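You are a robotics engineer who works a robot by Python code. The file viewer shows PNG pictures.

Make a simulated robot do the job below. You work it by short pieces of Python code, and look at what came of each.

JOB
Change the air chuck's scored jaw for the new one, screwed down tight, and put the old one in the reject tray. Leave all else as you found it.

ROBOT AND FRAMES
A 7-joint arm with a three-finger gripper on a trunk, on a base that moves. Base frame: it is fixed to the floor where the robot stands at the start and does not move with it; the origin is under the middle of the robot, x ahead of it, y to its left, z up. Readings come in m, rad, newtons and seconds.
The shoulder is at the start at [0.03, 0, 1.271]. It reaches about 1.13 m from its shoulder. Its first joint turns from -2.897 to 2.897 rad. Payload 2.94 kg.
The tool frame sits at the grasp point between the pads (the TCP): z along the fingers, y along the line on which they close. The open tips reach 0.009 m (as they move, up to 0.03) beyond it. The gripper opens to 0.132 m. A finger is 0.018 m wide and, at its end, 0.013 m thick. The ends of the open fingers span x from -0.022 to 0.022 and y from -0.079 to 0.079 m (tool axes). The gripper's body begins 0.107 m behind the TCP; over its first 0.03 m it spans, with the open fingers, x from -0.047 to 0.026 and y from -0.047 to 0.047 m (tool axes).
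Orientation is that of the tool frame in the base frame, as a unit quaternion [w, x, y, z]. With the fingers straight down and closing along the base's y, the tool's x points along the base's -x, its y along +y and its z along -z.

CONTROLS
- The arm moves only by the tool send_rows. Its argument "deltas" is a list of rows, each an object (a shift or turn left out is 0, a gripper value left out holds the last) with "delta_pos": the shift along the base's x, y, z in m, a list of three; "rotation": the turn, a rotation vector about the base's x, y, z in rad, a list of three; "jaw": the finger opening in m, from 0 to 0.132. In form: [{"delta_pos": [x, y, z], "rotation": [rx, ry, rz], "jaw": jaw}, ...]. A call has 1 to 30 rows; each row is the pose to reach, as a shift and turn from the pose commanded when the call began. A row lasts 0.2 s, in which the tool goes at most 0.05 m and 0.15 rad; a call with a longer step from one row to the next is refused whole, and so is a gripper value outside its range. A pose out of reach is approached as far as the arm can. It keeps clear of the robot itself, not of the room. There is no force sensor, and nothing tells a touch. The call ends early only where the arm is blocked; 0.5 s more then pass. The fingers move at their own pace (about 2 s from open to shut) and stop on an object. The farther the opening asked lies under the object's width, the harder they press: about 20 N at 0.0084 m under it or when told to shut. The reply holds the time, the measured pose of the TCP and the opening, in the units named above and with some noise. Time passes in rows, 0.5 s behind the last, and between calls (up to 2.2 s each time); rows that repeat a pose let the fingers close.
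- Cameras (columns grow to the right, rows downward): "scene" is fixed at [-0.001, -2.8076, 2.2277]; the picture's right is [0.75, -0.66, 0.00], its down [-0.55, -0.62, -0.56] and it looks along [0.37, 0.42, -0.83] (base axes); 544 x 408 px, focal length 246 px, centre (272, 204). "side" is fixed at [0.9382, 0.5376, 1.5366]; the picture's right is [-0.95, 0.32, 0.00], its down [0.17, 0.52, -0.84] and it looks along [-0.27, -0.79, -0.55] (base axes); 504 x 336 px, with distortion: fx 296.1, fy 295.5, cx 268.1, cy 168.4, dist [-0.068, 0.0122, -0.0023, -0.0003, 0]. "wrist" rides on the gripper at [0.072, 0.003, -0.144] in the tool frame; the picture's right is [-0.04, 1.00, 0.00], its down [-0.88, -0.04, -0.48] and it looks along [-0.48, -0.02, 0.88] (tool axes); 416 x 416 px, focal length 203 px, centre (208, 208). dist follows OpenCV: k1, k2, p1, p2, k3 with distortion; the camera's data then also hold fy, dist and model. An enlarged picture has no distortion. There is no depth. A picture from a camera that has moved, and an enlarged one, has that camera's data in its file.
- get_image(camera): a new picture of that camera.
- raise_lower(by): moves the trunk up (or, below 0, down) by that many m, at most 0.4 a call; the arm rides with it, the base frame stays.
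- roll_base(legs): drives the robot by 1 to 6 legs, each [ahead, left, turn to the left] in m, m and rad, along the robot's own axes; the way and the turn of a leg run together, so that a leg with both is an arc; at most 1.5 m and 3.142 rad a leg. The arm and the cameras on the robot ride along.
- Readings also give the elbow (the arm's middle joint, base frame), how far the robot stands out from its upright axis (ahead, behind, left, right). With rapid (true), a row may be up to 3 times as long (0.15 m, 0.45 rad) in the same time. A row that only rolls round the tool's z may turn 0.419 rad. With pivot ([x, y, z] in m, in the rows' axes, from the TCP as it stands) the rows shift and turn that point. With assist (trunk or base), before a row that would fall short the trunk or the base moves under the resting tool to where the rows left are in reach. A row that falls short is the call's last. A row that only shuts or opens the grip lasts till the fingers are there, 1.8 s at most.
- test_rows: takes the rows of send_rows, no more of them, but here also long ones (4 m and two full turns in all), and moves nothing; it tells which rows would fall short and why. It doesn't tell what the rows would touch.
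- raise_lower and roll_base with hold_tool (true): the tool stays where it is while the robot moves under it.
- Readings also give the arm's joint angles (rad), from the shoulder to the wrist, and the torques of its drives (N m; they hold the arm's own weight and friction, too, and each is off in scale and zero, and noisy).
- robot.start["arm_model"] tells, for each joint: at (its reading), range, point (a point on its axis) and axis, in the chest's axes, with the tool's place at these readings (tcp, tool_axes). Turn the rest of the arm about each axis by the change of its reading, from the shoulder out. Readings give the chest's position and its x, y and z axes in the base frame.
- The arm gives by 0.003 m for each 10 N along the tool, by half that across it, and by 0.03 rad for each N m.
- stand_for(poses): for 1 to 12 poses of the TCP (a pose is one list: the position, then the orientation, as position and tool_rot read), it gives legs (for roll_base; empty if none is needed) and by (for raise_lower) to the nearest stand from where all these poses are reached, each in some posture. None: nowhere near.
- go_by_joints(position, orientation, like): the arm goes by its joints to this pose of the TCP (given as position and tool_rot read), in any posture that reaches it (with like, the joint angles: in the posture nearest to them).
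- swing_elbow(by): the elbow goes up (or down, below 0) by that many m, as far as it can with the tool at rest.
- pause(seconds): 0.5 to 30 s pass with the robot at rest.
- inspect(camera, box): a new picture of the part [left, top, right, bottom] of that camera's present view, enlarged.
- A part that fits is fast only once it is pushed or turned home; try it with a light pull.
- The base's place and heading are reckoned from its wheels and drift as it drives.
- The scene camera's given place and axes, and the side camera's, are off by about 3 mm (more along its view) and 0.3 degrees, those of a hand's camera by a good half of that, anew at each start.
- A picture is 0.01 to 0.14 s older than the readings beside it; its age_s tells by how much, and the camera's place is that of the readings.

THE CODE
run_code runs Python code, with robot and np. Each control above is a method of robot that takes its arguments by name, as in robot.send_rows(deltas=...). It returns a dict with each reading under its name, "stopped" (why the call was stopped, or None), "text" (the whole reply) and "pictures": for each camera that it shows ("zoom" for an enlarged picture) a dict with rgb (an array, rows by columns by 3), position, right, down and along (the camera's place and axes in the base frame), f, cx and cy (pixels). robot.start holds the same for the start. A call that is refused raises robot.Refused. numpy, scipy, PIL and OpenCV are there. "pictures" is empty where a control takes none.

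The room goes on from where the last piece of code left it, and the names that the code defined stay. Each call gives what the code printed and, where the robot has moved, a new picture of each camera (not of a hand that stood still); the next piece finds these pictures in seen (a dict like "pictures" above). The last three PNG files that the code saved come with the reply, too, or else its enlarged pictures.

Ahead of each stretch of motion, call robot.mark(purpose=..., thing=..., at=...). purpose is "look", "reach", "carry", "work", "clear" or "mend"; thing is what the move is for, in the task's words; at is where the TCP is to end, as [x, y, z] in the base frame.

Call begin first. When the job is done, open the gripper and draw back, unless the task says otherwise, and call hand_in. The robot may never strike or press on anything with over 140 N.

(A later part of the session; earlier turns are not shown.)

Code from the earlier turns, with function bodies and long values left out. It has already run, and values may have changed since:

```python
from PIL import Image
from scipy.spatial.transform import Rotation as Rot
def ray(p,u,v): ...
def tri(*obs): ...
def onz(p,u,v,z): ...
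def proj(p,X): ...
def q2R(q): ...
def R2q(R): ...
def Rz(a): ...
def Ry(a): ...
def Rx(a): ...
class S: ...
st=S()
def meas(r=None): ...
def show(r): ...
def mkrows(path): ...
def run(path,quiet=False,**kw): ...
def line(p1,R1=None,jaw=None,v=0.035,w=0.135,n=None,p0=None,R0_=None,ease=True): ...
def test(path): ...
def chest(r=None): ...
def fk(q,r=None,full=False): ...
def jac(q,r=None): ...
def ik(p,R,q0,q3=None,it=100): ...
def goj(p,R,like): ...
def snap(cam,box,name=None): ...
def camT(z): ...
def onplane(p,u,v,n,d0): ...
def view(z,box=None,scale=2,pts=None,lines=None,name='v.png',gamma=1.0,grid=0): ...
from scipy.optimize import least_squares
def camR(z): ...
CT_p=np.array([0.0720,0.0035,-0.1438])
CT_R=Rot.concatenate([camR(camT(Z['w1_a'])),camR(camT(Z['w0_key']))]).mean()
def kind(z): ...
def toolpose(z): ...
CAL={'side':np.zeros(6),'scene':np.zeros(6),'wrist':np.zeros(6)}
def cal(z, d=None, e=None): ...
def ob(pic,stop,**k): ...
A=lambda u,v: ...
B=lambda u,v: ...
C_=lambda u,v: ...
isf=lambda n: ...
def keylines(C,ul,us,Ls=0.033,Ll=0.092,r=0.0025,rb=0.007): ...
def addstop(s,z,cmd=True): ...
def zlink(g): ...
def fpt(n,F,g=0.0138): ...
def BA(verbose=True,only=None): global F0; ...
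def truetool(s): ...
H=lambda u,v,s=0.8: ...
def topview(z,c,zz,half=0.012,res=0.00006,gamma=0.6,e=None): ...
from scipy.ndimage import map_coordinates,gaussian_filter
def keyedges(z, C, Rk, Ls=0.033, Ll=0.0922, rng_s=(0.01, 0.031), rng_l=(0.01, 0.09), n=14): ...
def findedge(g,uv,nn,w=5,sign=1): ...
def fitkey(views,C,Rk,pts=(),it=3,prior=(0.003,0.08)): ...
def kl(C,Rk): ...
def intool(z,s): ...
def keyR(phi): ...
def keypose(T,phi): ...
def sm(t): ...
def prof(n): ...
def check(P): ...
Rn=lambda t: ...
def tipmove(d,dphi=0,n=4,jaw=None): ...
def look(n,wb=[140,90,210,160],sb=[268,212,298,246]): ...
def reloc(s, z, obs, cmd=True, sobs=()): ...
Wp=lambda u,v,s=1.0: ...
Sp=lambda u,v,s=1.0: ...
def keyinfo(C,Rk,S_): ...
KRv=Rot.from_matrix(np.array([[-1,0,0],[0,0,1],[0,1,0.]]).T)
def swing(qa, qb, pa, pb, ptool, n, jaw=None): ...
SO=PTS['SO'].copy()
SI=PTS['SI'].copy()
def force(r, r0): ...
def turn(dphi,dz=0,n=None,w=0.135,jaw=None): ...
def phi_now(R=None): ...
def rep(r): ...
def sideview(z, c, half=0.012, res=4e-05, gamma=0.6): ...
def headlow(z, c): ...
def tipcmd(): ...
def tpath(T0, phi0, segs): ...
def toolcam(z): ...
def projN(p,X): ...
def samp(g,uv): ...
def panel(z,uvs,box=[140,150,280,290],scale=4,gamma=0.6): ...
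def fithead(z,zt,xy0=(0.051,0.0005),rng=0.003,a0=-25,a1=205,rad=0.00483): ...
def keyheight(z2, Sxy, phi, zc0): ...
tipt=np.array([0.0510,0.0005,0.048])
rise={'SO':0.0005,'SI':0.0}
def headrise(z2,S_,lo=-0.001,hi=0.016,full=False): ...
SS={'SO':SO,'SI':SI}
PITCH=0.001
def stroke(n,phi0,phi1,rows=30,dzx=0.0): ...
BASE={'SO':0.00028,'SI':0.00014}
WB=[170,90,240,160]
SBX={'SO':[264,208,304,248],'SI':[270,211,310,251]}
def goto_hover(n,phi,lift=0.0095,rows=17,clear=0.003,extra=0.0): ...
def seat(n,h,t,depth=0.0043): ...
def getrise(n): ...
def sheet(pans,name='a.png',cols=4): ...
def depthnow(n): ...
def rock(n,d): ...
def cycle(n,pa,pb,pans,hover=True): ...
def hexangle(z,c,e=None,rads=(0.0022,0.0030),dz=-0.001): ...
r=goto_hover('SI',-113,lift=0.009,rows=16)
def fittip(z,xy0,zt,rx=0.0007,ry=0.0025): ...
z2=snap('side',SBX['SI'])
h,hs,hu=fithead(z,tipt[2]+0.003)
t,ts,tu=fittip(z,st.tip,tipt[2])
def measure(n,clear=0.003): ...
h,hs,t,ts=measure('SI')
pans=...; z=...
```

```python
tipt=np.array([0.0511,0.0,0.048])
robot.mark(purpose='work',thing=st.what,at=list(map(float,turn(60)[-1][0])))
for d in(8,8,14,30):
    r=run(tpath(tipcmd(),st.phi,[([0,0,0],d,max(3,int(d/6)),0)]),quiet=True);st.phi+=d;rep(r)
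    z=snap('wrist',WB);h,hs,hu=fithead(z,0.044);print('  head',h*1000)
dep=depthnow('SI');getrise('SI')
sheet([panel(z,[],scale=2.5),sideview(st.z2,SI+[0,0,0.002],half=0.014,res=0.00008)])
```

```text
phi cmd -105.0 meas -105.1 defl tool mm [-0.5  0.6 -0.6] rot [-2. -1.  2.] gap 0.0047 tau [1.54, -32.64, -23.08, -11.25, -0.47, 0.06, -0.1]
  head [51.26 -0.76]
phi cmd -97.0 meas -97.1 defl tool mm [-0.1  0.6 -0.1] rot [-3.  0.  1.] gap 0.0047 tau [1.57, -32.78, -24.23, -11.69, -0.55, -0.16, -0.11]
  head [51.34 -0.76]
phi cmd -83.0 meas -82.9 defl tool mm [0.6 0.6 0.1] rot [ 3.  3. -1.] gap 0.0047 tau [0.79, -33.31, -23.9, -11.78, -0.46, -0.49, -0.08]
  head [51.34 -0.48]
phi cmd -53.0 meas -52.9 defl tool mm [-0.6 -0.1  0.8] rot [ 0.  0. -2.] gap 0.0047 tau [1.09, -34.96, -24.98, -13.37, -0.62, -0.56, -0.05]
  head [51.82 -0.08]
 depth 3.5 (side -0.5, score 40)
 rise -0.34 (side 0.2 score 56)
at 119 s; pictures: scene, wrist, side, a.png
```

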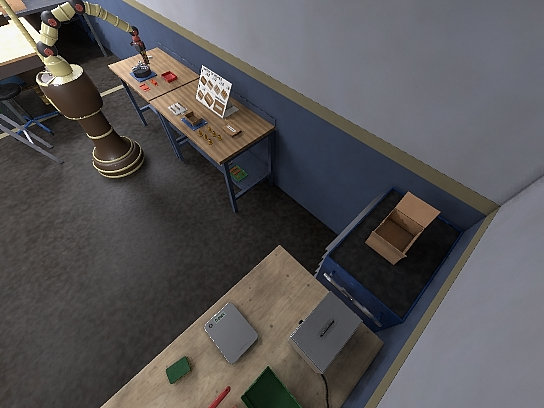

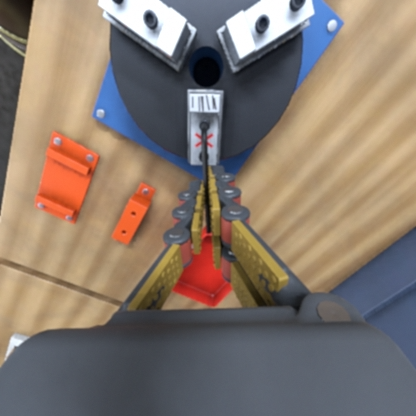

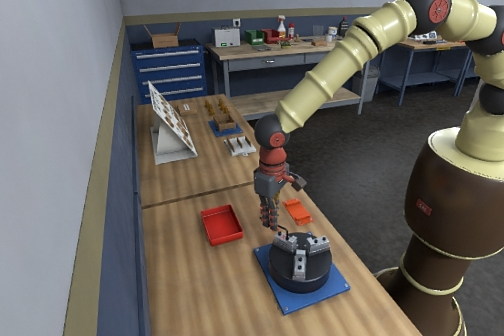

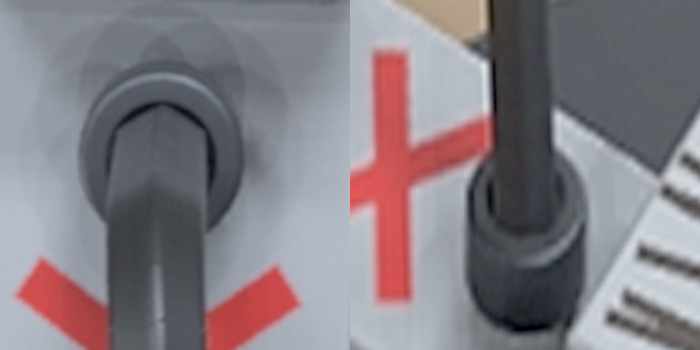

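```python
r=stroke('SI',st.phi,160,rows=22);rise['SI']=getrise('SI')
pans=[sideview(st.z2,SI+[0,0,0.002],half=0.014,res=0.00008)]
def cycle(n,pa,pb,pans,hover=True,tol=0.0004):
    sg=np.sign(pb-pa)
    if hover:
        r=goto_hover(n,pa)
        if r['stopped']:return False
    h,hs,t,ts=measure(n);pan=st.pan
    if hs<15 or ts<10 or np.linalg.norm(h-t)>0.0025:print('check');pans.append(pan);return False
    dep=seat(n,h,t);k=0
    while dep<0.0031 and k<2:
        dep=rock(n,10*sg);k+=1
    pans.append(pan)
    if dep<0.0031:print('not seated');return False
    pa=st.phi
    r=stroke(n,pa,pb)
    if r['stopped']:return False
    new=getrise(n);exp=rise[n]+PITCH*(pb-pa)/360;rise[n]=new
    pans.append(sideview(st.z2,SS[n]+[0,0,0.002],half=0.014,res=0.00008)[:350,:350])
    if abs(new-exp)>tol:print('rise differs',exp);return False
    return True
st.off[('SI',-141)]=np.array([-0.0005,0.0002])
if 0.0002<rise['SI']<0.0012:
    cycle('SI',-141,160,pans)
sheet(pans)
```

```text
phi cmd 160.0 meas 160.4 defl tool mm [-0.1  1.1  0.5] rot [ 4. -1. -7.] gap 0.0047 tau [-0.5, -30.12, -22.06, -11.26, -0.27, -0.68, 0.0]
 rise 0.10 (side 0.2 score 48)
at 124 s; pictures: scene, wrist, side, a.png
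```

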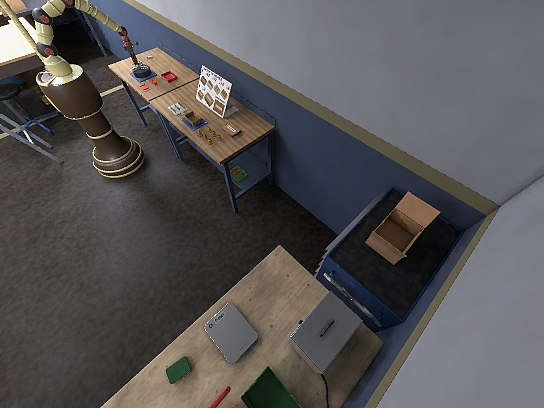

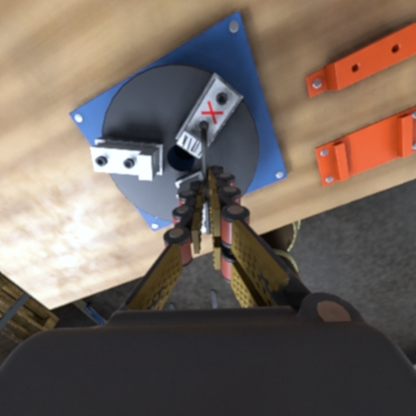

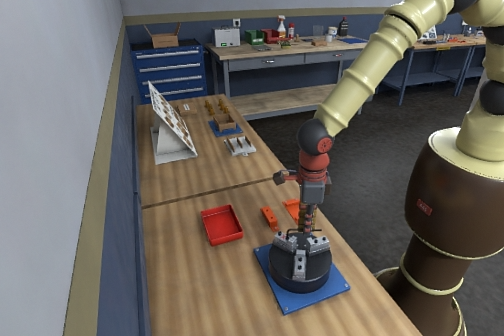

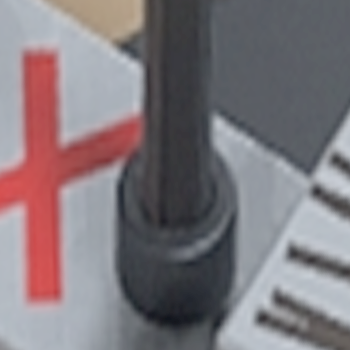

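```python
q=headrise(z2,SI,lo=-0.002,hi=0.002,full=True);print(q);BASE['SI']=q[0]
rise['SI']=getrise('SI');pans=[]
if 0.0002<rise['SI']<0.0012:
    for i in range(2):
        if not cycle('SI',-141,160,pans):break
sheet(pans)
```

```text
(np.float64(-0.00023999999999999543), np.float64(0.00020000000000000074), np.float64(56.46513611864854))
 rise 0.50 (side 0.2 score 49)
 head [51.54  0.32] 16 tip [51.13 -0.64] 14
 seated depth 2.9 (side -0.3, score 32)
phi cmd -131.0 meas -131.1 defl tool mm [-1.2 -1.1 -1. ] rot [0. 0. 1.] gap 0.0048 tau [0.24, -31.55, -23.08, -10.94, -0.13, -0.01, -0.14]
 depth 5.0 (side -0.3, score 34)
phi cmd 160.0 meas 160.0 defl tool mm [-0.9  0.7  0.8] rot [ 2. -0.  1.] gap 0.0048 tau [-0.37, -29.82, -22.21, -10.66, -0.21, -0.45, -0.05]
 rise 1.58 (side 0.1 score 50)
 head [50.98 -0.84] 13 tip [51.1  -0.07] 20
check
at 142 s; pictures: scene, wrist, side, a.png
```

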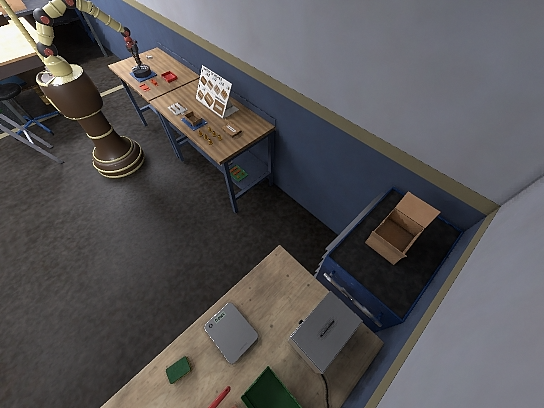

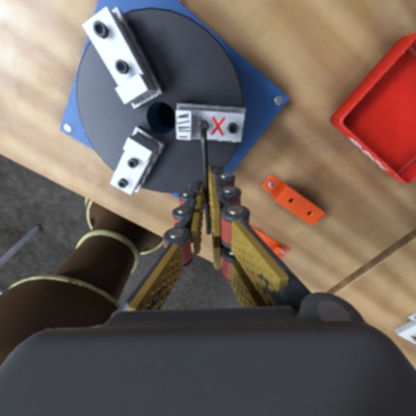

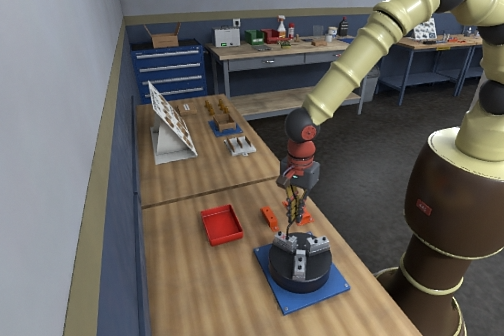

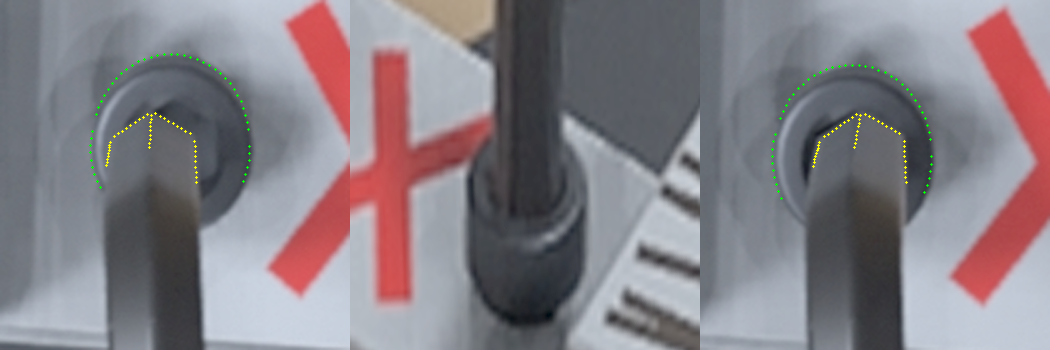

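```python
def seat(n,h,t,depth=0.0043,tw=0):
    d=st.R.apply(np.r_[h-t,0]);T0=tipcmd();zs=SS[n][2]+rise[n]-depth;st.tip=t;ph=round(st.phi)
    P=tpath(T0,st.phi,[(d+[0,0,-0.001],0,2 if np.linalg.norm(d)>0.0004 else 1,0),([0,0,zs-T0[2]+0.001],0,3,0)]+([([0,0,0],tw,2,0)] if tw else []))
    r=run(P,quiet=True);st.phi+=tw
    st.off[(n,ph)]=0.5*(tipcmd()[:2]-SS[n][:2])+0.5*(T0[:2]-SS[n][:2])
    return depthnow(n)
def cycle(n,pa,pb,pans,hover=True,tol=0.00045):
    sg=np.sign(pb-pa)
    if hover:
        r=goto_hover(n,pa)
        if r['stopped']:return False
    h,hs,t,ts=measure(n);pan=st.pan
    if hs<9 or ts<10 or np.linalg.norm(h-t)>0.0025:print('check');pans.append(pan);return False
    dep=seat(n,h,t,tw=7*sg);k=0
    while dep<0.003 and k<2:
        dep=rock(n,10*sg);k+=1
    pans.append(pan)
    if dep<0.003:print('not seated');return False
    pa=st.phi
    r=stroke(n,pa,pb)
    if r['stopped']:return False
    new=getrise(n);exp=rise[n]+PITCH*(pb-pa)/360;rise[n]=new
    pans.append(sideview(st.z2,SS[n]+[0,0,0.002],half=0.014,res=0.00008)[:350,:350])
    if abs(new-exp)>tol:print('rise differs',exp);return False
    return True
pans=[];nst=2
for i in range(4):
    ok=cycle('SI',-141,160,pans,hover=i>0)
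    if not ok:break
sheet(pans)
```

```text
head [50.98 -0.84] 14 tip [51.07 -0.07] 19
 depth 4.8 (side -0.0, score 32)
phi cmd 160.0 meas 160.0 defl tool mm [ 0.4 -0.8 -0.4] rot [-6.  3.  1.] gap 0.0048 tau [-0.63, -29.76, -21.68, -10.08, -0.09, 0.32, -0.1]
 rise 2.50 (side 0.1 score 49)
 head [52.18 -0.64] 15 tip [50.84 -0.1 ] 17
 depth 2.2 (side -0.4, score 32)
phi cmd -124.0 meas -124.1 defl tool mm [-1.6  0.9 -1.9] rot [5. 3. 1.] gap 0.0048 tau [-2.11, -30.68, -21.99, -11.01, 0.19, -0.84, -0.06]
 depth 1.1 (side -0.4, score 30)
phi cmd -114.0 meas -114.2 defl tool mm [-0.7  0.7 -1.3] rot [ 1. -2.  4.] gap 0.0045 tau [-2.07, -31.24, -22.31, -10.97, 0.36, -0.41, -0.05]
 depth 8.3 (side -0.3, score 40)
phi cmd 160.0 meas 159.7 defl tool mm [ 0.5 -0.1 -0.3] rot [-3. -4.  5.] gap 0.0045 tau [-0.86, -30.88, -22.42, -10.67, -0.19, -0.15, -0.09]
 rise 2.50 (side 0.1 score 47)
rise differs 0.003261111111111116
at 165 s; pictures: scene, wrist, side, a.png
```

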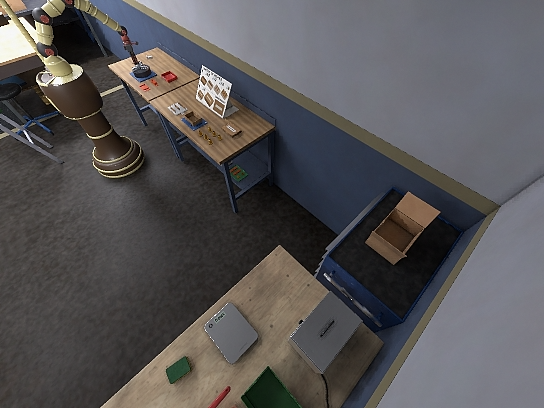

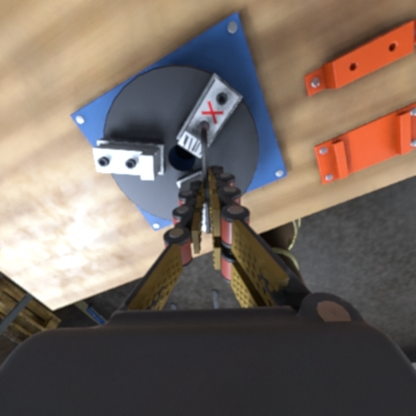

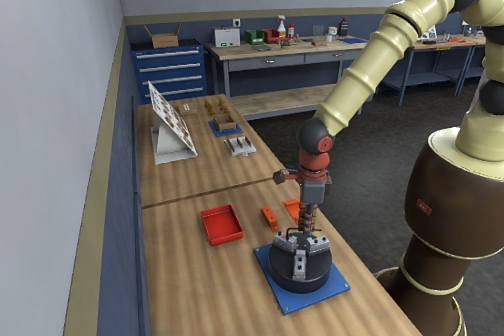

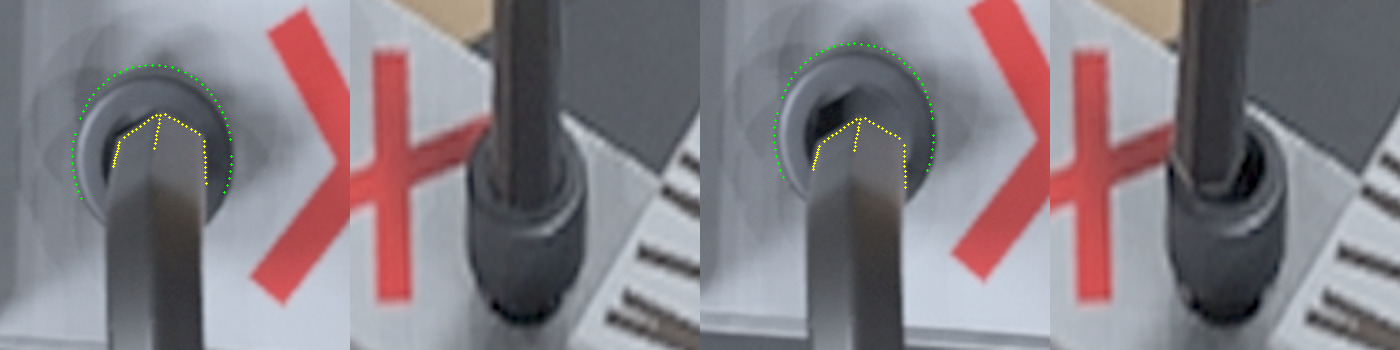

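```python
z=snap('wrist',[170,90,240,160]);z2=snap('side',[275,208,330,250])
s=cal(z2);tp,tR=toolpose(z)
a=view(z,box=[100,120,320,416],scale=2.2,name=None,gamma=0.7);b=view(z2,scale=2,name=None,gamma=0.7)
Image.fromarray(np.hstack([np.pad(a,((0,b.shape[0]-a.shape[0]),(0,0),(0,0))),b])).save('a.png')
h,hs,hu=fithead(z,tipt[2]-0.002);t,ts,tu=fittip(z,(0.052,0),tipt[2]-0.002,rx=0.002);print(h*1000,hs,t*1000,ts);print(tipcmd()-SI)
```

```text
[50.38 -0.6 ] 15.367935941474718 [52.33  0.2 ] 17.82884437103442
[ 0.    -0.    -0.001]
at 165 s; pictures: a.png
```

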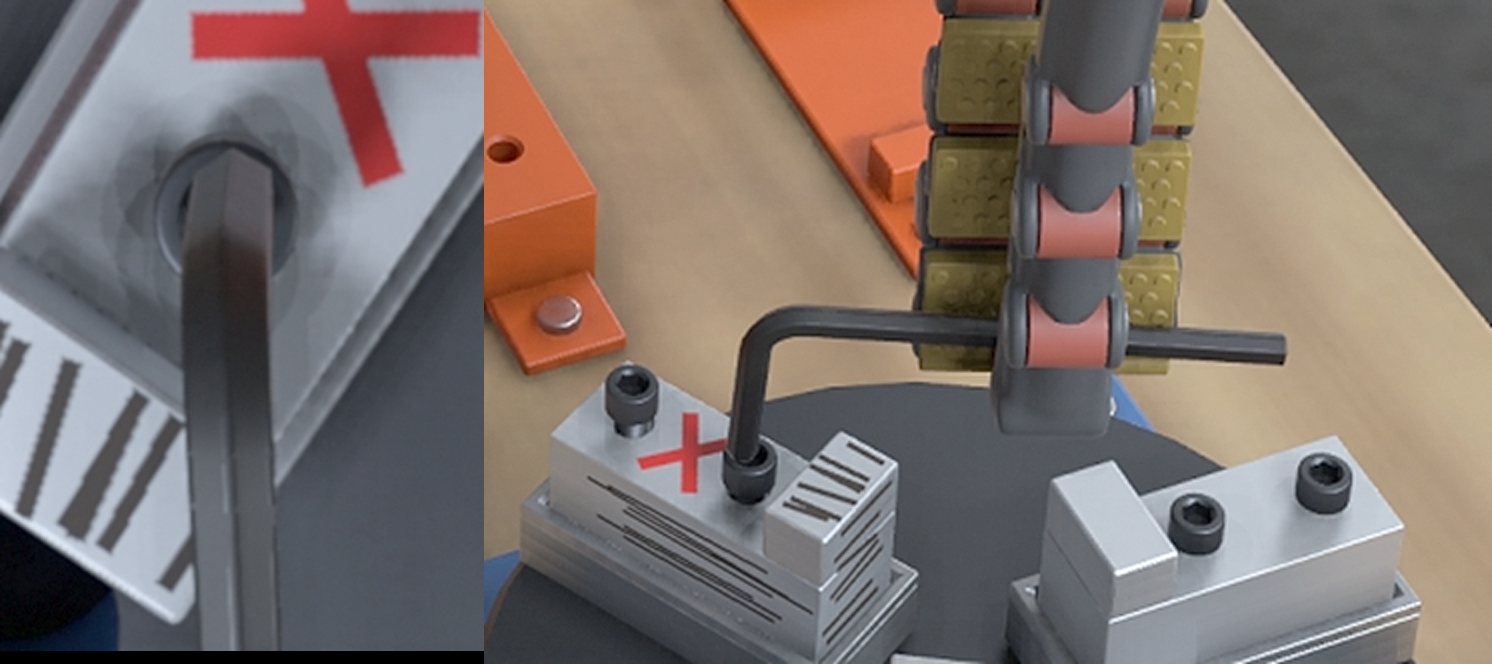

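```python
Rk=keyR(160);C=SI+[0.001,0,0.0355]
Rk=Rot.from_rotvec(Rk.as_matrix()[:,2]*np.radians(3.5))*Rk
Q=lambda u,v:np.array([(u-484)/2,v/2])
s['rgb']=z2['rgb']
tpw=0.5*(tp+meas()[0])*0.6+0.4*st.p
w=toolcam(z);Mw=st.R.as_matrix();w=dict(w,position=tpw+Mw@w['position'],right=Mw@w['right'],down=Mw@w['down'],along=Mw@w['along'])
hw=tpw+st.R.apply([h[0],h[1],0]);w['position']=w['position']+np.r_[SI[:2]-hw[:2],0];tpw=tpw+np.r_[SI[:2]-hw[:2],0]
C,Rk=fitkey([(s,dict(rng_l=(0.009,0.026),rng_s=(0.01,0.024))),(s,dict(rng_l=(0.078,0.09),rng_s=None)),(w,dict(rng_l=(0.012,0.022),rng_s=None))],C,Rk,prior=(0.002,0.03),it=4,pts=[(s,[0.0922,0,0],Q(1284,350),1.0)])
keyinfo(C,Rk,SI);print('corner in tool',st.R.inv().apply(C-tpw)*1000,'tip',st.R.inv().apply(C+Rk.apply([0,0.033,0])-tpw)*1000,np.degrees((st.R.inv()*Rk*KRv.inv()).as_rotvec()))
view(s,box=[90,130,420,270],scale=4,lines=kl(C,Rk),name='a.png',gamma=0.7);
```

```text
edges 101 rms 0.46925565146281323 sd [ 0.1087  0.1854  0.1623 18.1208 10.8472 10.1467]
corner [0.6976 0.0018 0.9599] phi 160.3 droop 4.0 roll -3.4 tip-S [2.16 0.92 3.09]
corner in tool [49.7907 -0.1967 11.2701] tip [52.0958 -2.199  44.1286] [ 3.466   4.0214 -0.4428]
at 165 s; pictures: a.png
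```

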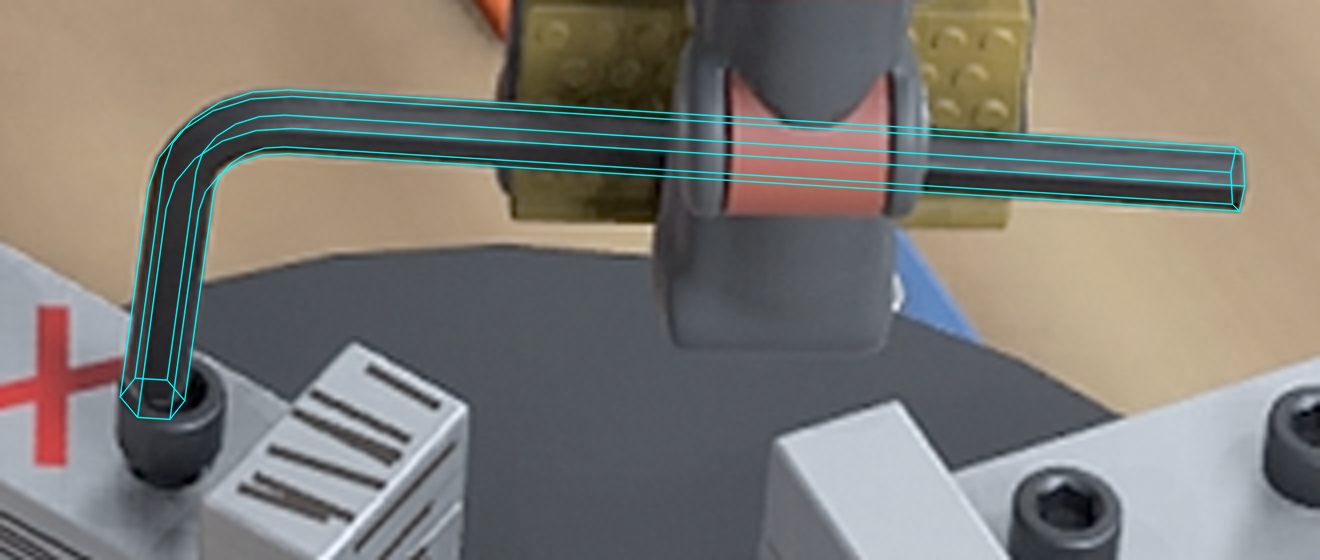

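```python
KRv0=Rot.from_matrix(np.array([[-1,0,0],[0,0,1],[0,1,0.]]).T)
def setkey(pitch,tip_tool):
    global QK,KRv,tipt,tipv
    QK=Ry(pitch);KRv=QK*KRv0;tipt=np.array(tip_tool,float);tipv=QK.inv().apply(tipt);st.tipx=tipv[0];print('tipv',tipv*1000)
def toolcam(z,Q=None):
    Q=QK if Q is None else Q
    d=CAL['wrist'];M=(Q.inv()*CT_R*Rot.from_rotvec(d[3:])).as_matrix()
    return dict(z,position=Q.inv().apply(CT_p+CT_R.apply(d[:3])),right=M[:,0],down=M[:,1],along=M[:,2])
def fittip(z,x0,zt,rx=0.0004,ry=0.0025):
    c=toolcam(z);gs_=[gaussian_filter(z['rgb'][:,:,k].astype(float),0.7) for k in range(3)]
    rc=0.0025/np.cos(np.pi/6);V=np.array([[rc*np.cos(k*np.pi/3),rc*np.sin(k*np.pi/3),0] for k in(-1,0,1,2)])
    ts=np.linspace(0.1,0.9,9)[:,None]
    def outline(x,y):
        T=np.array([x,y,zt]);Cn=np.array([x0,-0.0002,zt-0.033]);up=(Cn-T)*0.6
        segs=[(T+V[0],T+V[1]),(T+V[1],T+V[2]),(T+V[2],T+V[3]),(T+V[0]+up*0.7,T+V[0]),(T+V[1],T+V[1]+up)]
        U=[];N=[]
        for a,b in segs:
            U.append(projN(c,a+(b-a)*ts));d=U[-1][-1]-U[-1][0];d/=np.linalg.norm(d);N.append(np.tile([d[1],-d[0]],(9,1)))
        return np.vstack(U),np.vstack(N)
    def score(x,y):
        uv,nn=outline(x,y);D=np.stack([samp(g,uv+nn)-samp(g,uv-nn) for g in gs_],1)
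        return np.clip(np.linalg.norm(D,axis=1),0,22).mean()
    best=np.array([x0,0.0003])
    for hx,hy,stp in((rx,ry,0.0001),(0.00012,0.00012,0.00003)):
        gx=np.arange(-hx,hx+1e-9,stp);gy=np.arange(-hy,hy+1e-9,stp);sc=np.array([[score(best[0]+a,best[1]+b) for b in gy] for a in gx]);i,j=np.unravel_index(sc.argmax(),sc.shape);best=best+[gx[i],gy[j]]
    return best,sc.max(),outline(*best)[0]
def measure(n,rx=0.0004):
    clear=tipcmd()[2]-SS[n][2]-rise[n]
    z=snap('wrist',WB);h,hs,hu=fithead(z,tipv[2]+clear,xy0=(st.tipx,0));t,ts,tu=fittip(z,st.tipx,tipv[2],rx=rx)
    c=projN(toolcam(z),tipv);st.z=z
    st.pan=panel(z,[(hu,(0,255,0)),(tu,(255,255,0))],box=[int(c[0])-70,int(c[1])-70,int(c[0])+70,int(c[1])+70],scale=2.5)
    print(' head',(h*1000).round(2),round(hs),'tip',(t*1000).round(2),round(ts));return h,hs,t,ts
def dworld(h,t): return (st.R*QK).apply(np.r_[h-t,0])*[1,1,0]
def valid(phi): return abs((phi+113+90)%180-90)>13
def align(n,pans):
    for k in range(4):
        h,hs,t,ts=measure(n)
        if hs<9 or ts<10 or np.linalg.norm(h-t)>0.003:print('check');pans.append(st.pan);return None
        d=dworld(h,t)
        if np.linalg.norm(d)<0.00055:pans.append(st.pan);return d
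        clear=tipcmd()[2]-SS[n][2]-rise[n]
        run(tpath(tipcmd(),st.phi,[(d*0.9+[0,0,-max(0,min(0.001,clear-0.0018))],0,2,0)]),quiet=True)
    pans.append(st.pan);return None
def seat(n,d,depth=0.0040,tw=0):
    T0=tipcmd();zs=SS[n][2]+rise[n]-depth;ph=round(st.phi)
    P=tpath(T0,st.phi,[(d*0.8+[0,0,-0.001],0,1,0),([0,0,zs-T0[2]+0.001],0,3,0)]+([([0,0,0],tw,2,0)] if tw else []))
    r=run(P,quiet=True);st.phi+=tw
    st.off[(n,ph)]=tipcmd()[:2]-SS[n][:2]
    return depthnow(n)
def cycle(n,pa,pb,pans,hover=True,tol=0.00045,tw=5):
    sg=np.sign(pb-pa)
    if hover:
        r=goto_hover(n,pa)
        if r['stopped']:return False
    d=align(n,pans)
    if d is None:return False
    dep=seat(n,d,tw=tw*sg)
    if dep<0.0028 and valid(st.phi+8*sg):dep=rock(n,8*sg)
    if not(0.0028<dep<0.0062 and valid(st.phi)):print('not seated');return False
    pa=st.phi
    r=stroke(n,pa,pb)
    if r['stopped']:return False
    new=getrise(n);exp=rise[n]+PITCH*(pb-pa)/360;rise[n]=new
    pans.append(sideview(st.z2,SS[n]+[0,0,0.002],half=0.014,res=0.00008)[:350,:350])
    if abs(new-exp)>tol:print('rise differs',exp);return False
    return True
# lift with the old model, then go on with the new one
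setkey(4.0,[0.0522,0,0.0446])
T0=tipcmd();zt=SI[2]+rise['SI']+0.003;T1=np.r_[SI[:2]+st.off[('SI',-141)],zt];P=[(st.p+[0,0,0.004],st.R,None),(st.p+[0,0,0.007],st.R,None),(st.p+[0,0,0.007],st.R,None)]
for t in prof(17):
    R=keyR(160-301*t)*(Ry(4*t)*KRv0).inv();T=T0+[0,0,0.007]+(T1+[0,0,0.003]-T0-[0,0,0.007])*t;P.append((T-R.apply(tipt),R,None))
P+=tpath(T1+[0,0,0.003],-141,[([0,0,-0.003],0,2,0)])
robot.mark(purpose='mend',thing="hex key in the scored jaw's inner screw",at=list(map(float,P[-1][0])))
r=run(P,quiet=True,rapid=True);st.phi=-141;rep(r)
h,hs,t,ts=measure('SI',rx=0.001);z2=snap('side',SBX['SI'])
sheet([st.pan,panel(st.z,[],scale=2.5),sideview(z2,SI+[0,0,0.004],half=0.014,res=0.00008)])
```

```text
tipv [48.9617  0.     48.1326]
phi cmd -141.0 meas -141.2 defl tool mm [-0.4  0.2  0.2] rot [-2. -3.  4.] gap 0.0049 tau [-1.07, -32.28, -22.83, -10.82, -0.25, -0.09, -0.11]
 head [47.62 -0.26] 16 tip [49.33  0.03] 13
at 170 s; pictures: scene, wrist, side, a.png
```

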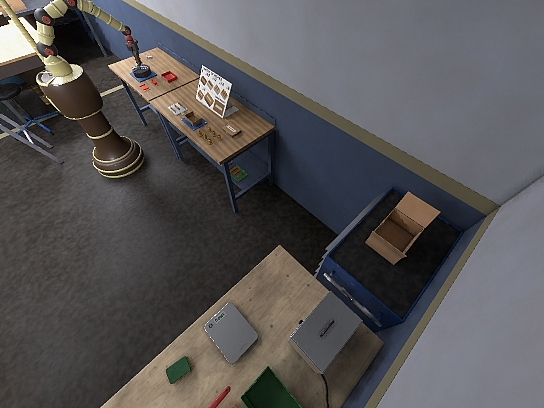

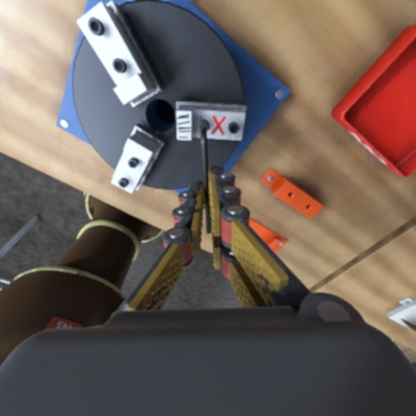

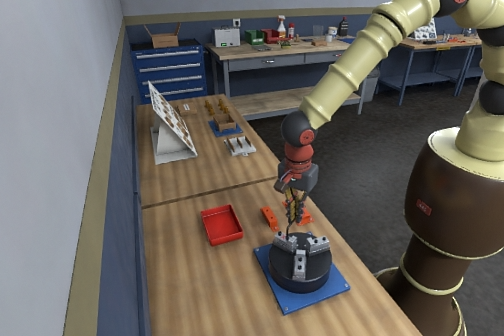

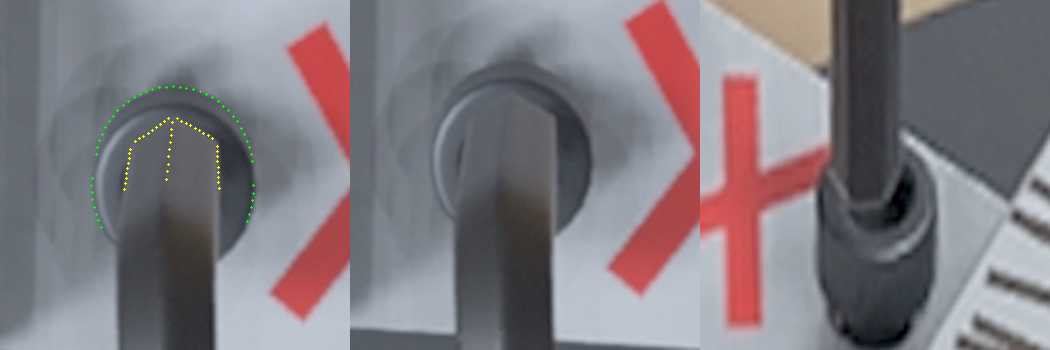

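```python
setkey(4.0,QK.apply([0.0492,0,0.0481]))
pans=[];ok=cycle('SI',-141,160,pans,hover=False);print(ok)
sheet(pans)
```

```text
tipv [49.2  0.  48.1]
 head [47.62 -0.26] 16 tip [49.36 -0.  ] 13
 head [49.34 -0.78] 16 tip [49.33  0.03] 20
 head [49.94  0.18] 15 tip [49.33  0.07] 15
 head [49.86  0.34] 16 tip [49.33  0.07] 15
False
at 172 s; pictures: scene, wrist, side, a.png
```

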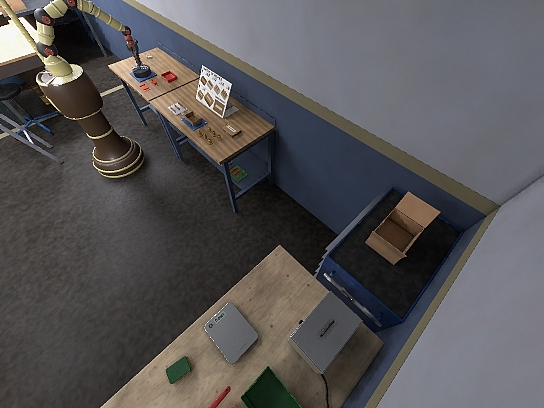

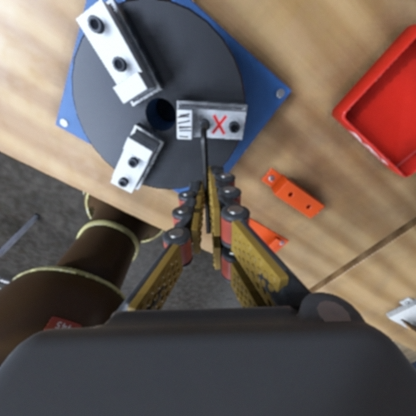

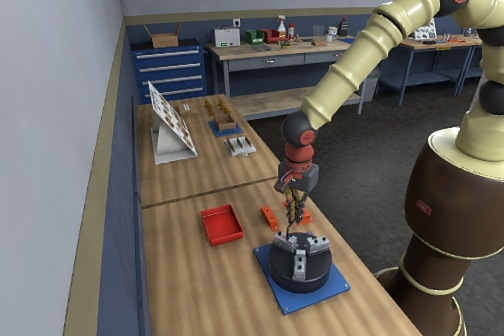

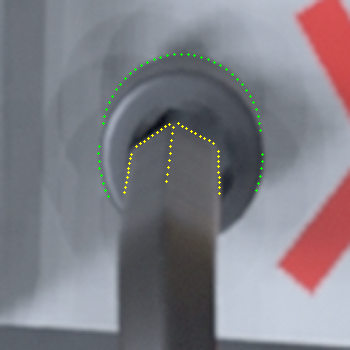

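```python
def align(n,pans,tol=0.0007):
    for k in range(4):
        h,hs,t,ts=measure(n)
        if hs<9 or ts<10 or np.linalg.norm(h-t)>0.003:print('check');pans.append(st.pan);return None
        d=dworld(h,t)
        if np.linalg.norm(d)<tol:pans.append(st.pan);return d
        if k==3:break
        clear=tipcmd()[2]-SS[n][2]-rise[n]
        run(tpath(tipcmd(),st.phi,[(d*0.75+[0,0,-max(0,min(0.001,clear-0.0018))],0,2,0)]),quiet=True)
    pans.append(st.pan);return None
def seat(n,d,depth=0.0040,tw=0):
    T0=tipcmd();zs=SS[n][2]+rise[n]-depth;ph=round(st.phi)
    P=tpath(T0,st.phi,[(d*0.5+[0,0,-0.001],0,1,0),([0,0,zs-T0[2]+0.001],0,3,0)]+([([0,0,0],tw,2,0)] if tw else []))
    r=run(P,quiet=True);st.phi+=tw;rep(r)
    st.off[(n,ph)]=tipcmd()[:2]-SS[n][:2]
    return depthnow(n)
pans=[];ok=cycle('SI',-141,160,pans,hover=False);print(ok)
if not ok:pans+=[panel(snap('wrist',WB),[],scale=2.5),sideview(st.z2,SI+[0,0,0.004],half=0.014,res=0.00008)]
sheet(pans)
```

```text
head [48.5   0.22] 15 tip [49.33  0.07] 11
 head [49.9   0.22] 13 tip [49.33  0.1 ] 15
phi cmd -136.0 meas -136.3 defl tool mm [-0.3  0.3 -0.8] rot [-1.  3.  5.] gap 0.0046 tau [-2.63, -29.07, -21.59, -11.01, 0.18, -0.62, -0.09]
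 depth 2.6 (side -0.1, score 32)
phi cmd -128.0 meas -127.9 defl tool mm [-0.9  1.6 -1. ] rot [ 4. -2. -2.] gap 0.0047 tau [-2.78, -30.07, -22.97, -11.61, 0.26, -1.01, -0.11]
 depth 2.4 (side -0.4, score 31)
not seated
False
at 176 s; pictures: scene, wrist, side, a.png
```

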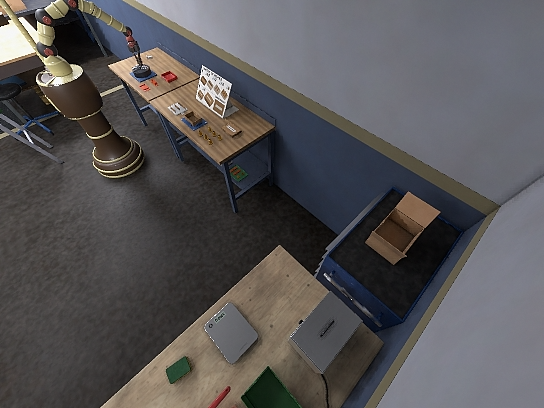

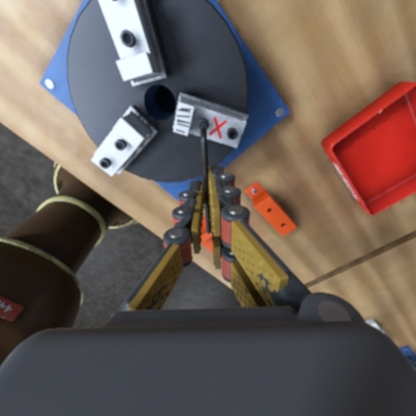

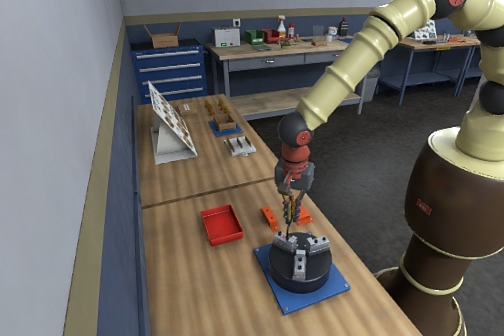

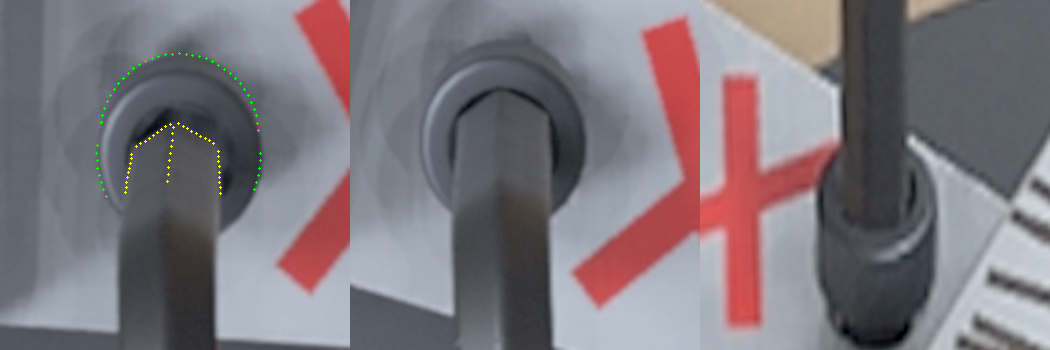

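```python
r=stroke('SI',st.phi,-38,rows=13);dep=depthnow('SI');getrise('SI')
z=snap('wrist',WB);h,hs,hu=fithead(z,0.045,xy0=(0.049,0));print(h*1000)
sheet([panel(z,[],scale=2.5),sideview(st.z2,SI+[0,0,0.004],half=0.014,res=0.00008)])
```

```text
phi cmd -38.0 meas -37.9 defl tool mm [-1.4  0.7  0.7] rot [-5.  2. -2.] gap 0.0044 tau [-1.06, -32.54, -22.16, -10.07, 0.05, 0.6, -0.14]
 depth 2.4 (side -0.1, score 40)
 rise 2.82 (side 0.0 score 52)
[49.58  0.14]
at 179 s; pictures: scene, wrist, side, a.png
```

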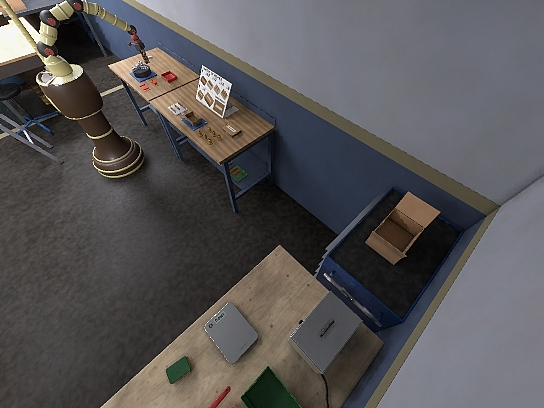

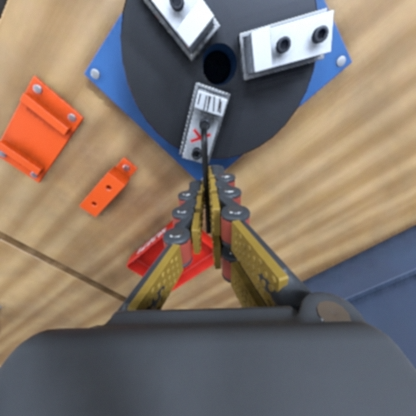

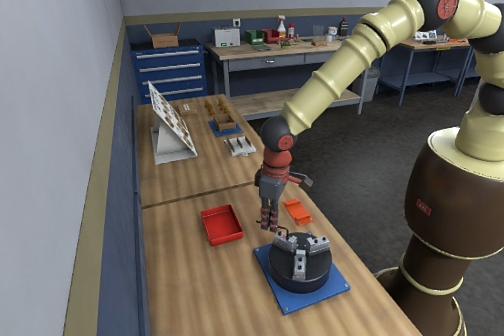

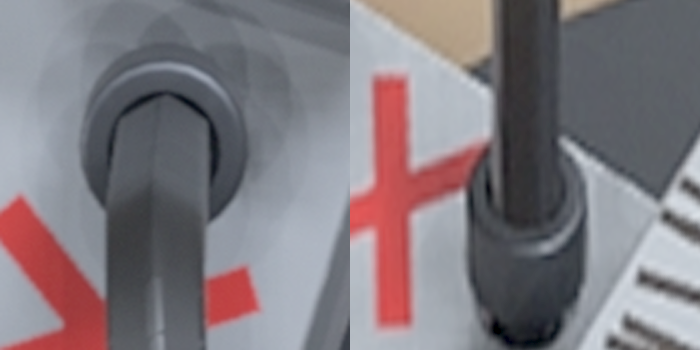

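```python
r=stroke('SI',st.phi,160,rows=21);rise['SI']=getrise('SI');dep=depthnow('SI')
def keypitch(n,phi,show=True):
    # key's pose from the side view, its tip being taken as on the screw's axis
    z2=snap('side',[270,203,335,253]);s=cal(z2);Rk=keyR(phi);C=SS[n]+[0,0,rise[n]+0.030]
    C0=C.copy();x=np.zeros(3)
    def pose(x):
        Rr=Rot.from_rotvec(Rk.as_matrix()[:,2]*x[1])*Rk;T=C0-[0,0,0.033]+[0,0,x[0]]+Rk.as_matrix()[:,0]*x[2];return T-Rr.apply([0,0.033,0]),Rr
    g=gaussian_filter(s['rgb'].astype(float).max(2),0.8)
    for k in range(4):
        C,Rr=pose(x);E=[]
        for kw in(dict(rng_l=(0.009,0.024),rng_s=(0.01,0.022)),dict(rng_l=(0.078,0.09),rng_s=None)):
            for X,nn in keyedges(s,C,Rr,**kw):
                e,sv=findedge(g,proj(s,C+Rr.apply(X)),nn,w=7 if k==0 else 3)
                if sv>4:E.append((X,nn,e))
        def f(x):
            C,Rr=pose(x);M=Rr.as_matrix();return np.array([(proj(s,C+M@X)-e)@nn for X,nn,e in E])
        x=least_squares(f,x,loss='soft_l1',x_scale=[.001,.02,.001]).x
    C,Rr=pose(x);print(' key: depth %.2f droop %.1f along %.2f'%((0.003-x[0])*1000,np.degrees(x[1]),x[2]*1000),'tip z - cmd tip z %.2f'%((C0[2]-0.033+x[0]-tipcmd()[2])*1000))
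    if show:view(s,box=[60,100,440,300],scale=3,lines=kl(C,Rr),name='b.png',gamma=0.7)
    return x
x=keypitch('SI',160)
```

```text
phi cmd 160.0 meas 160.4 defl tool mm [0.4 0.7 0.2] rot [-5. -1. -7.] gap 0.0046 tau [0.72, -30.11, -23.17, -11.98, -0.32, -0.67, -0.14]
 rise 3.30 (side 0.0 score 47)
 depth 3.4 (side -0.2, score 40)
 key: depth 2.76 droop -0.5 along 0.08 tip z - cmd tip z 1.24
at 183 s; pictures: scene, wrist, side, b.png
```

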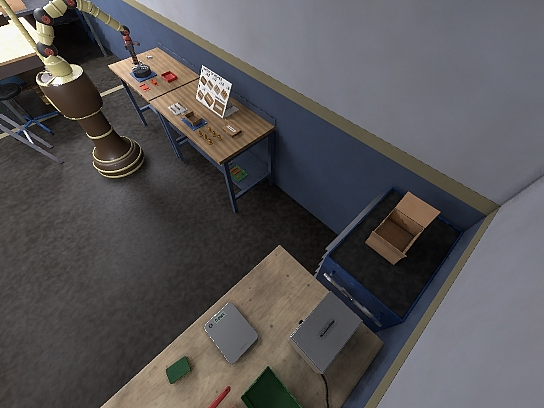

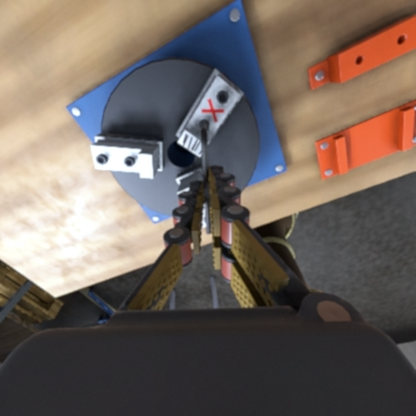

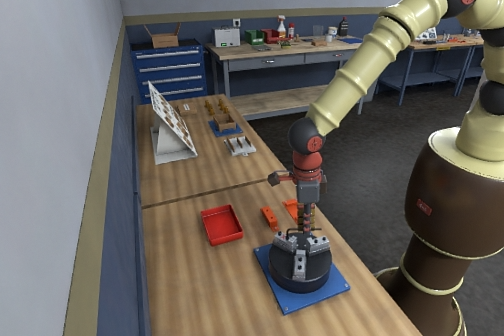

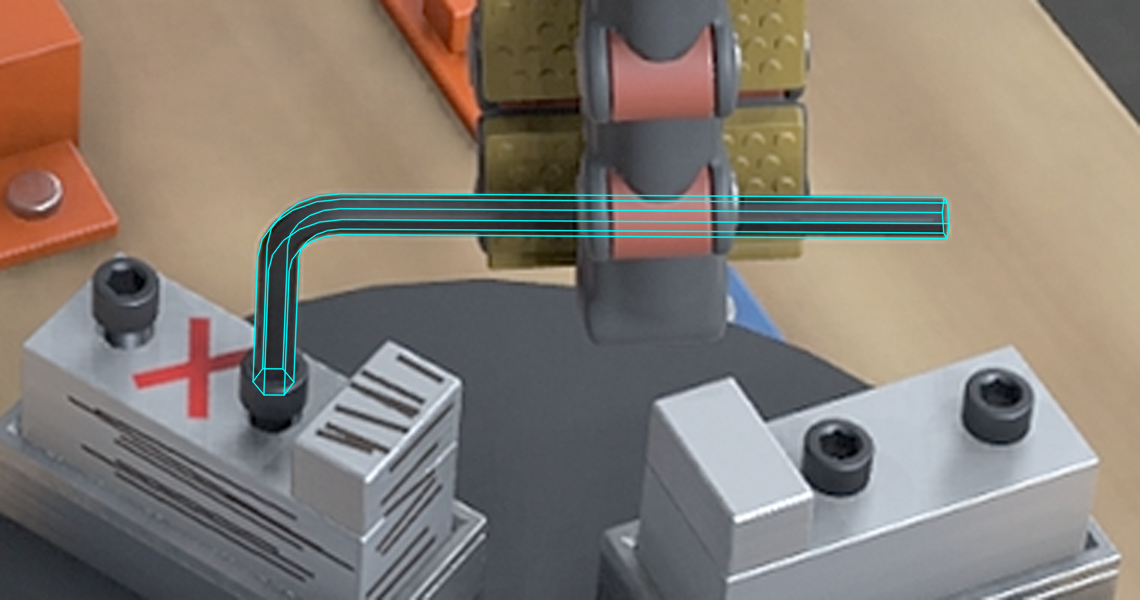

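```python
setkey(3.8,Ry(3.8).apply([0.0493,0,0.0473]))
def cycle(n,pa,pb,pans,hover=True,tol=0.00045,tw=5):
    sg=np.sign(pb-pa)
    if hover:
        r=goto_hover(n,pa)
        if r['stopped']:return False
    d=align(n,pans)
    if d is None:return False
    dep=seat(n,d,tw=tw*sg)
    z=snap('wrist',WB);h,hs,hu=fithead(z,tipv[2]-0.003,xy0=(st.tipx,0));t,ts,tu=fittip(z,st.tipx,tipv[2]-0.0015)
    if dep<0.0024 and valid(st.phi+8*sg):dep=rock(n,8*sg)
    if not(0.0024<dep<0.0062 and valid(st.phi)) or np.linalg.norm(h-t)>0.0009:
        print('not seated',h*1000,t*1000);pans+=[panel(z,[],scale=2.5),sideview(st.z2,SS[n]+[0,0,0.004],half=0.014,res=0.00008)];return False
    pa=st.phi
    r=stroke(n,pa,pb)
    if r['stopped']:return False
    new=getrise(n);exp=rise[n]+PITCH*(pb-pa)/360;rise[n]=new
    pans.append(sideview(st.z2,SS[n]+[0,0,0.002],half=0.014,res=0.00008)[:350,:350])
    if abs(new-exp)>tol:print('rise differs',exp);return False
    return True
pans=[];ok=cycle('SI',-141,160,pans);print(ok)
sheet(pans)
```

```text
tipv [49.3  0.  47.3]
 head [48.92  1.5 ] 18 tip [49.62 -0.4 ] 14
 head [49.84 -0.86] 15 tip [49.63 -0.3 ] 18
phi cmd -136.0 meas -136.1 defl tool mm [-0.3  0.1 -0.3] rot [-0.  4.  1.] gap 0.0049 tau [0.19, -30.6, -22.89, -11.35, -0.16, -0.37, -0.05]
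 depth 3.1 (side -0.5, score 30)
phi cmd 160.0 meas 160.3 defl tool mm [ 0.9  0.2 -0.1] rot [ 2. -3. -5.] gap 0.0043 tau [-0.93, -30.16, -22.77, -11.8, -0.19, -0.46, -0.13]
 rise 3.78 (side -0.4 score 46)
True
at 197 s; pictures: scene, wrist, side, a.png
```

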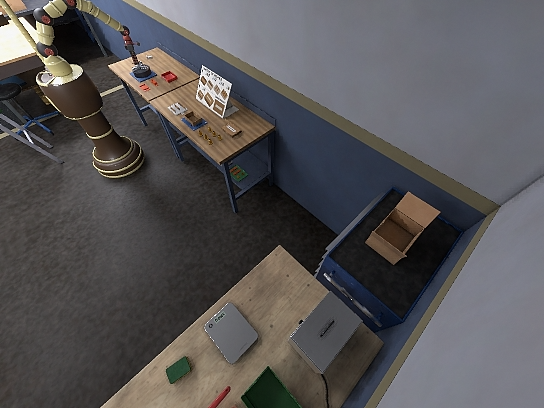

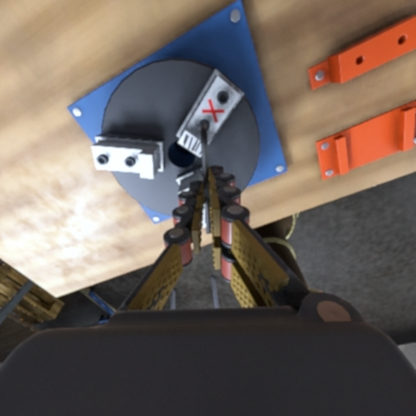

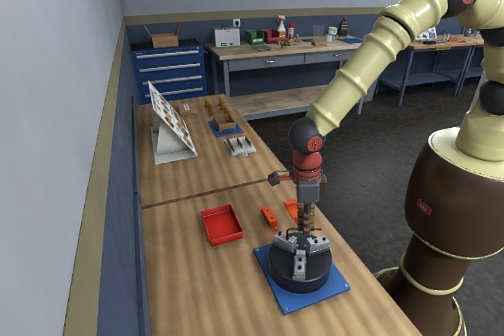

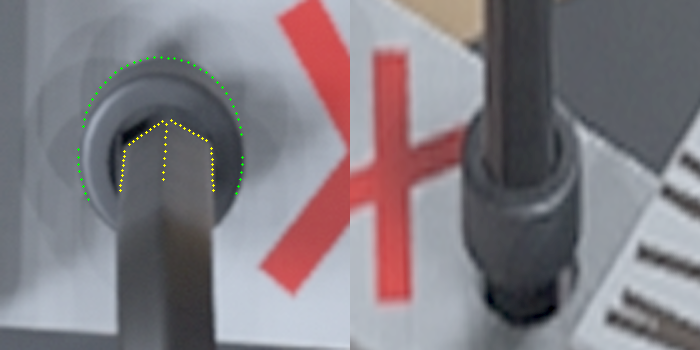

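```python
st.off[('SI',-21)]=np.array([0.0002,0.0])
pans=[];ok=cycle('SI',-21,160,pans,tol=0.001);print(ok)
sheet(pans)
```

```text
head [48.64  0.02] 25 tip [49.73 -0.07] 18
 head [47.92  0.22] 22 tip [49.73 -0.04] 18
 head [49.48  0.38] 21 tip [49.79 -0.07] 17
phi cmd -16.0 meas -15.9 defl tool mm [-0.   0.2  0.1] rot [ 1.  2. -2.] gap 0.0043 tau [-0.33, -34.41, -24.39, -12.05, -0.27, -0.21, -0.1]
 depth 2.3 (side -0.5, score 40)
phi cmd -8.0 meas -7.8 defl tool mm [ 0.8 -0.  -0.7] rot [-1. -4. -3.] gap 0.0043 tau [0.11, -34.9, -24.17, -11.86, -0.06, -0.18, -0.1]
 depth 2.6 (side -0.8, score 40)
phi cmd 160.0 meas 159.9 defl tool mm [-1.2  0.4 -0.4] rot [-2. -4.  1.] gap 0.0043 tau [0.3, -30.78, -23.16, -10.99, -0.18, 0.08, -0.07]
 rise 3.66 (side -0.3 score 46)
True
at 212 s; pictures: scene, wrist, side, a.png
```

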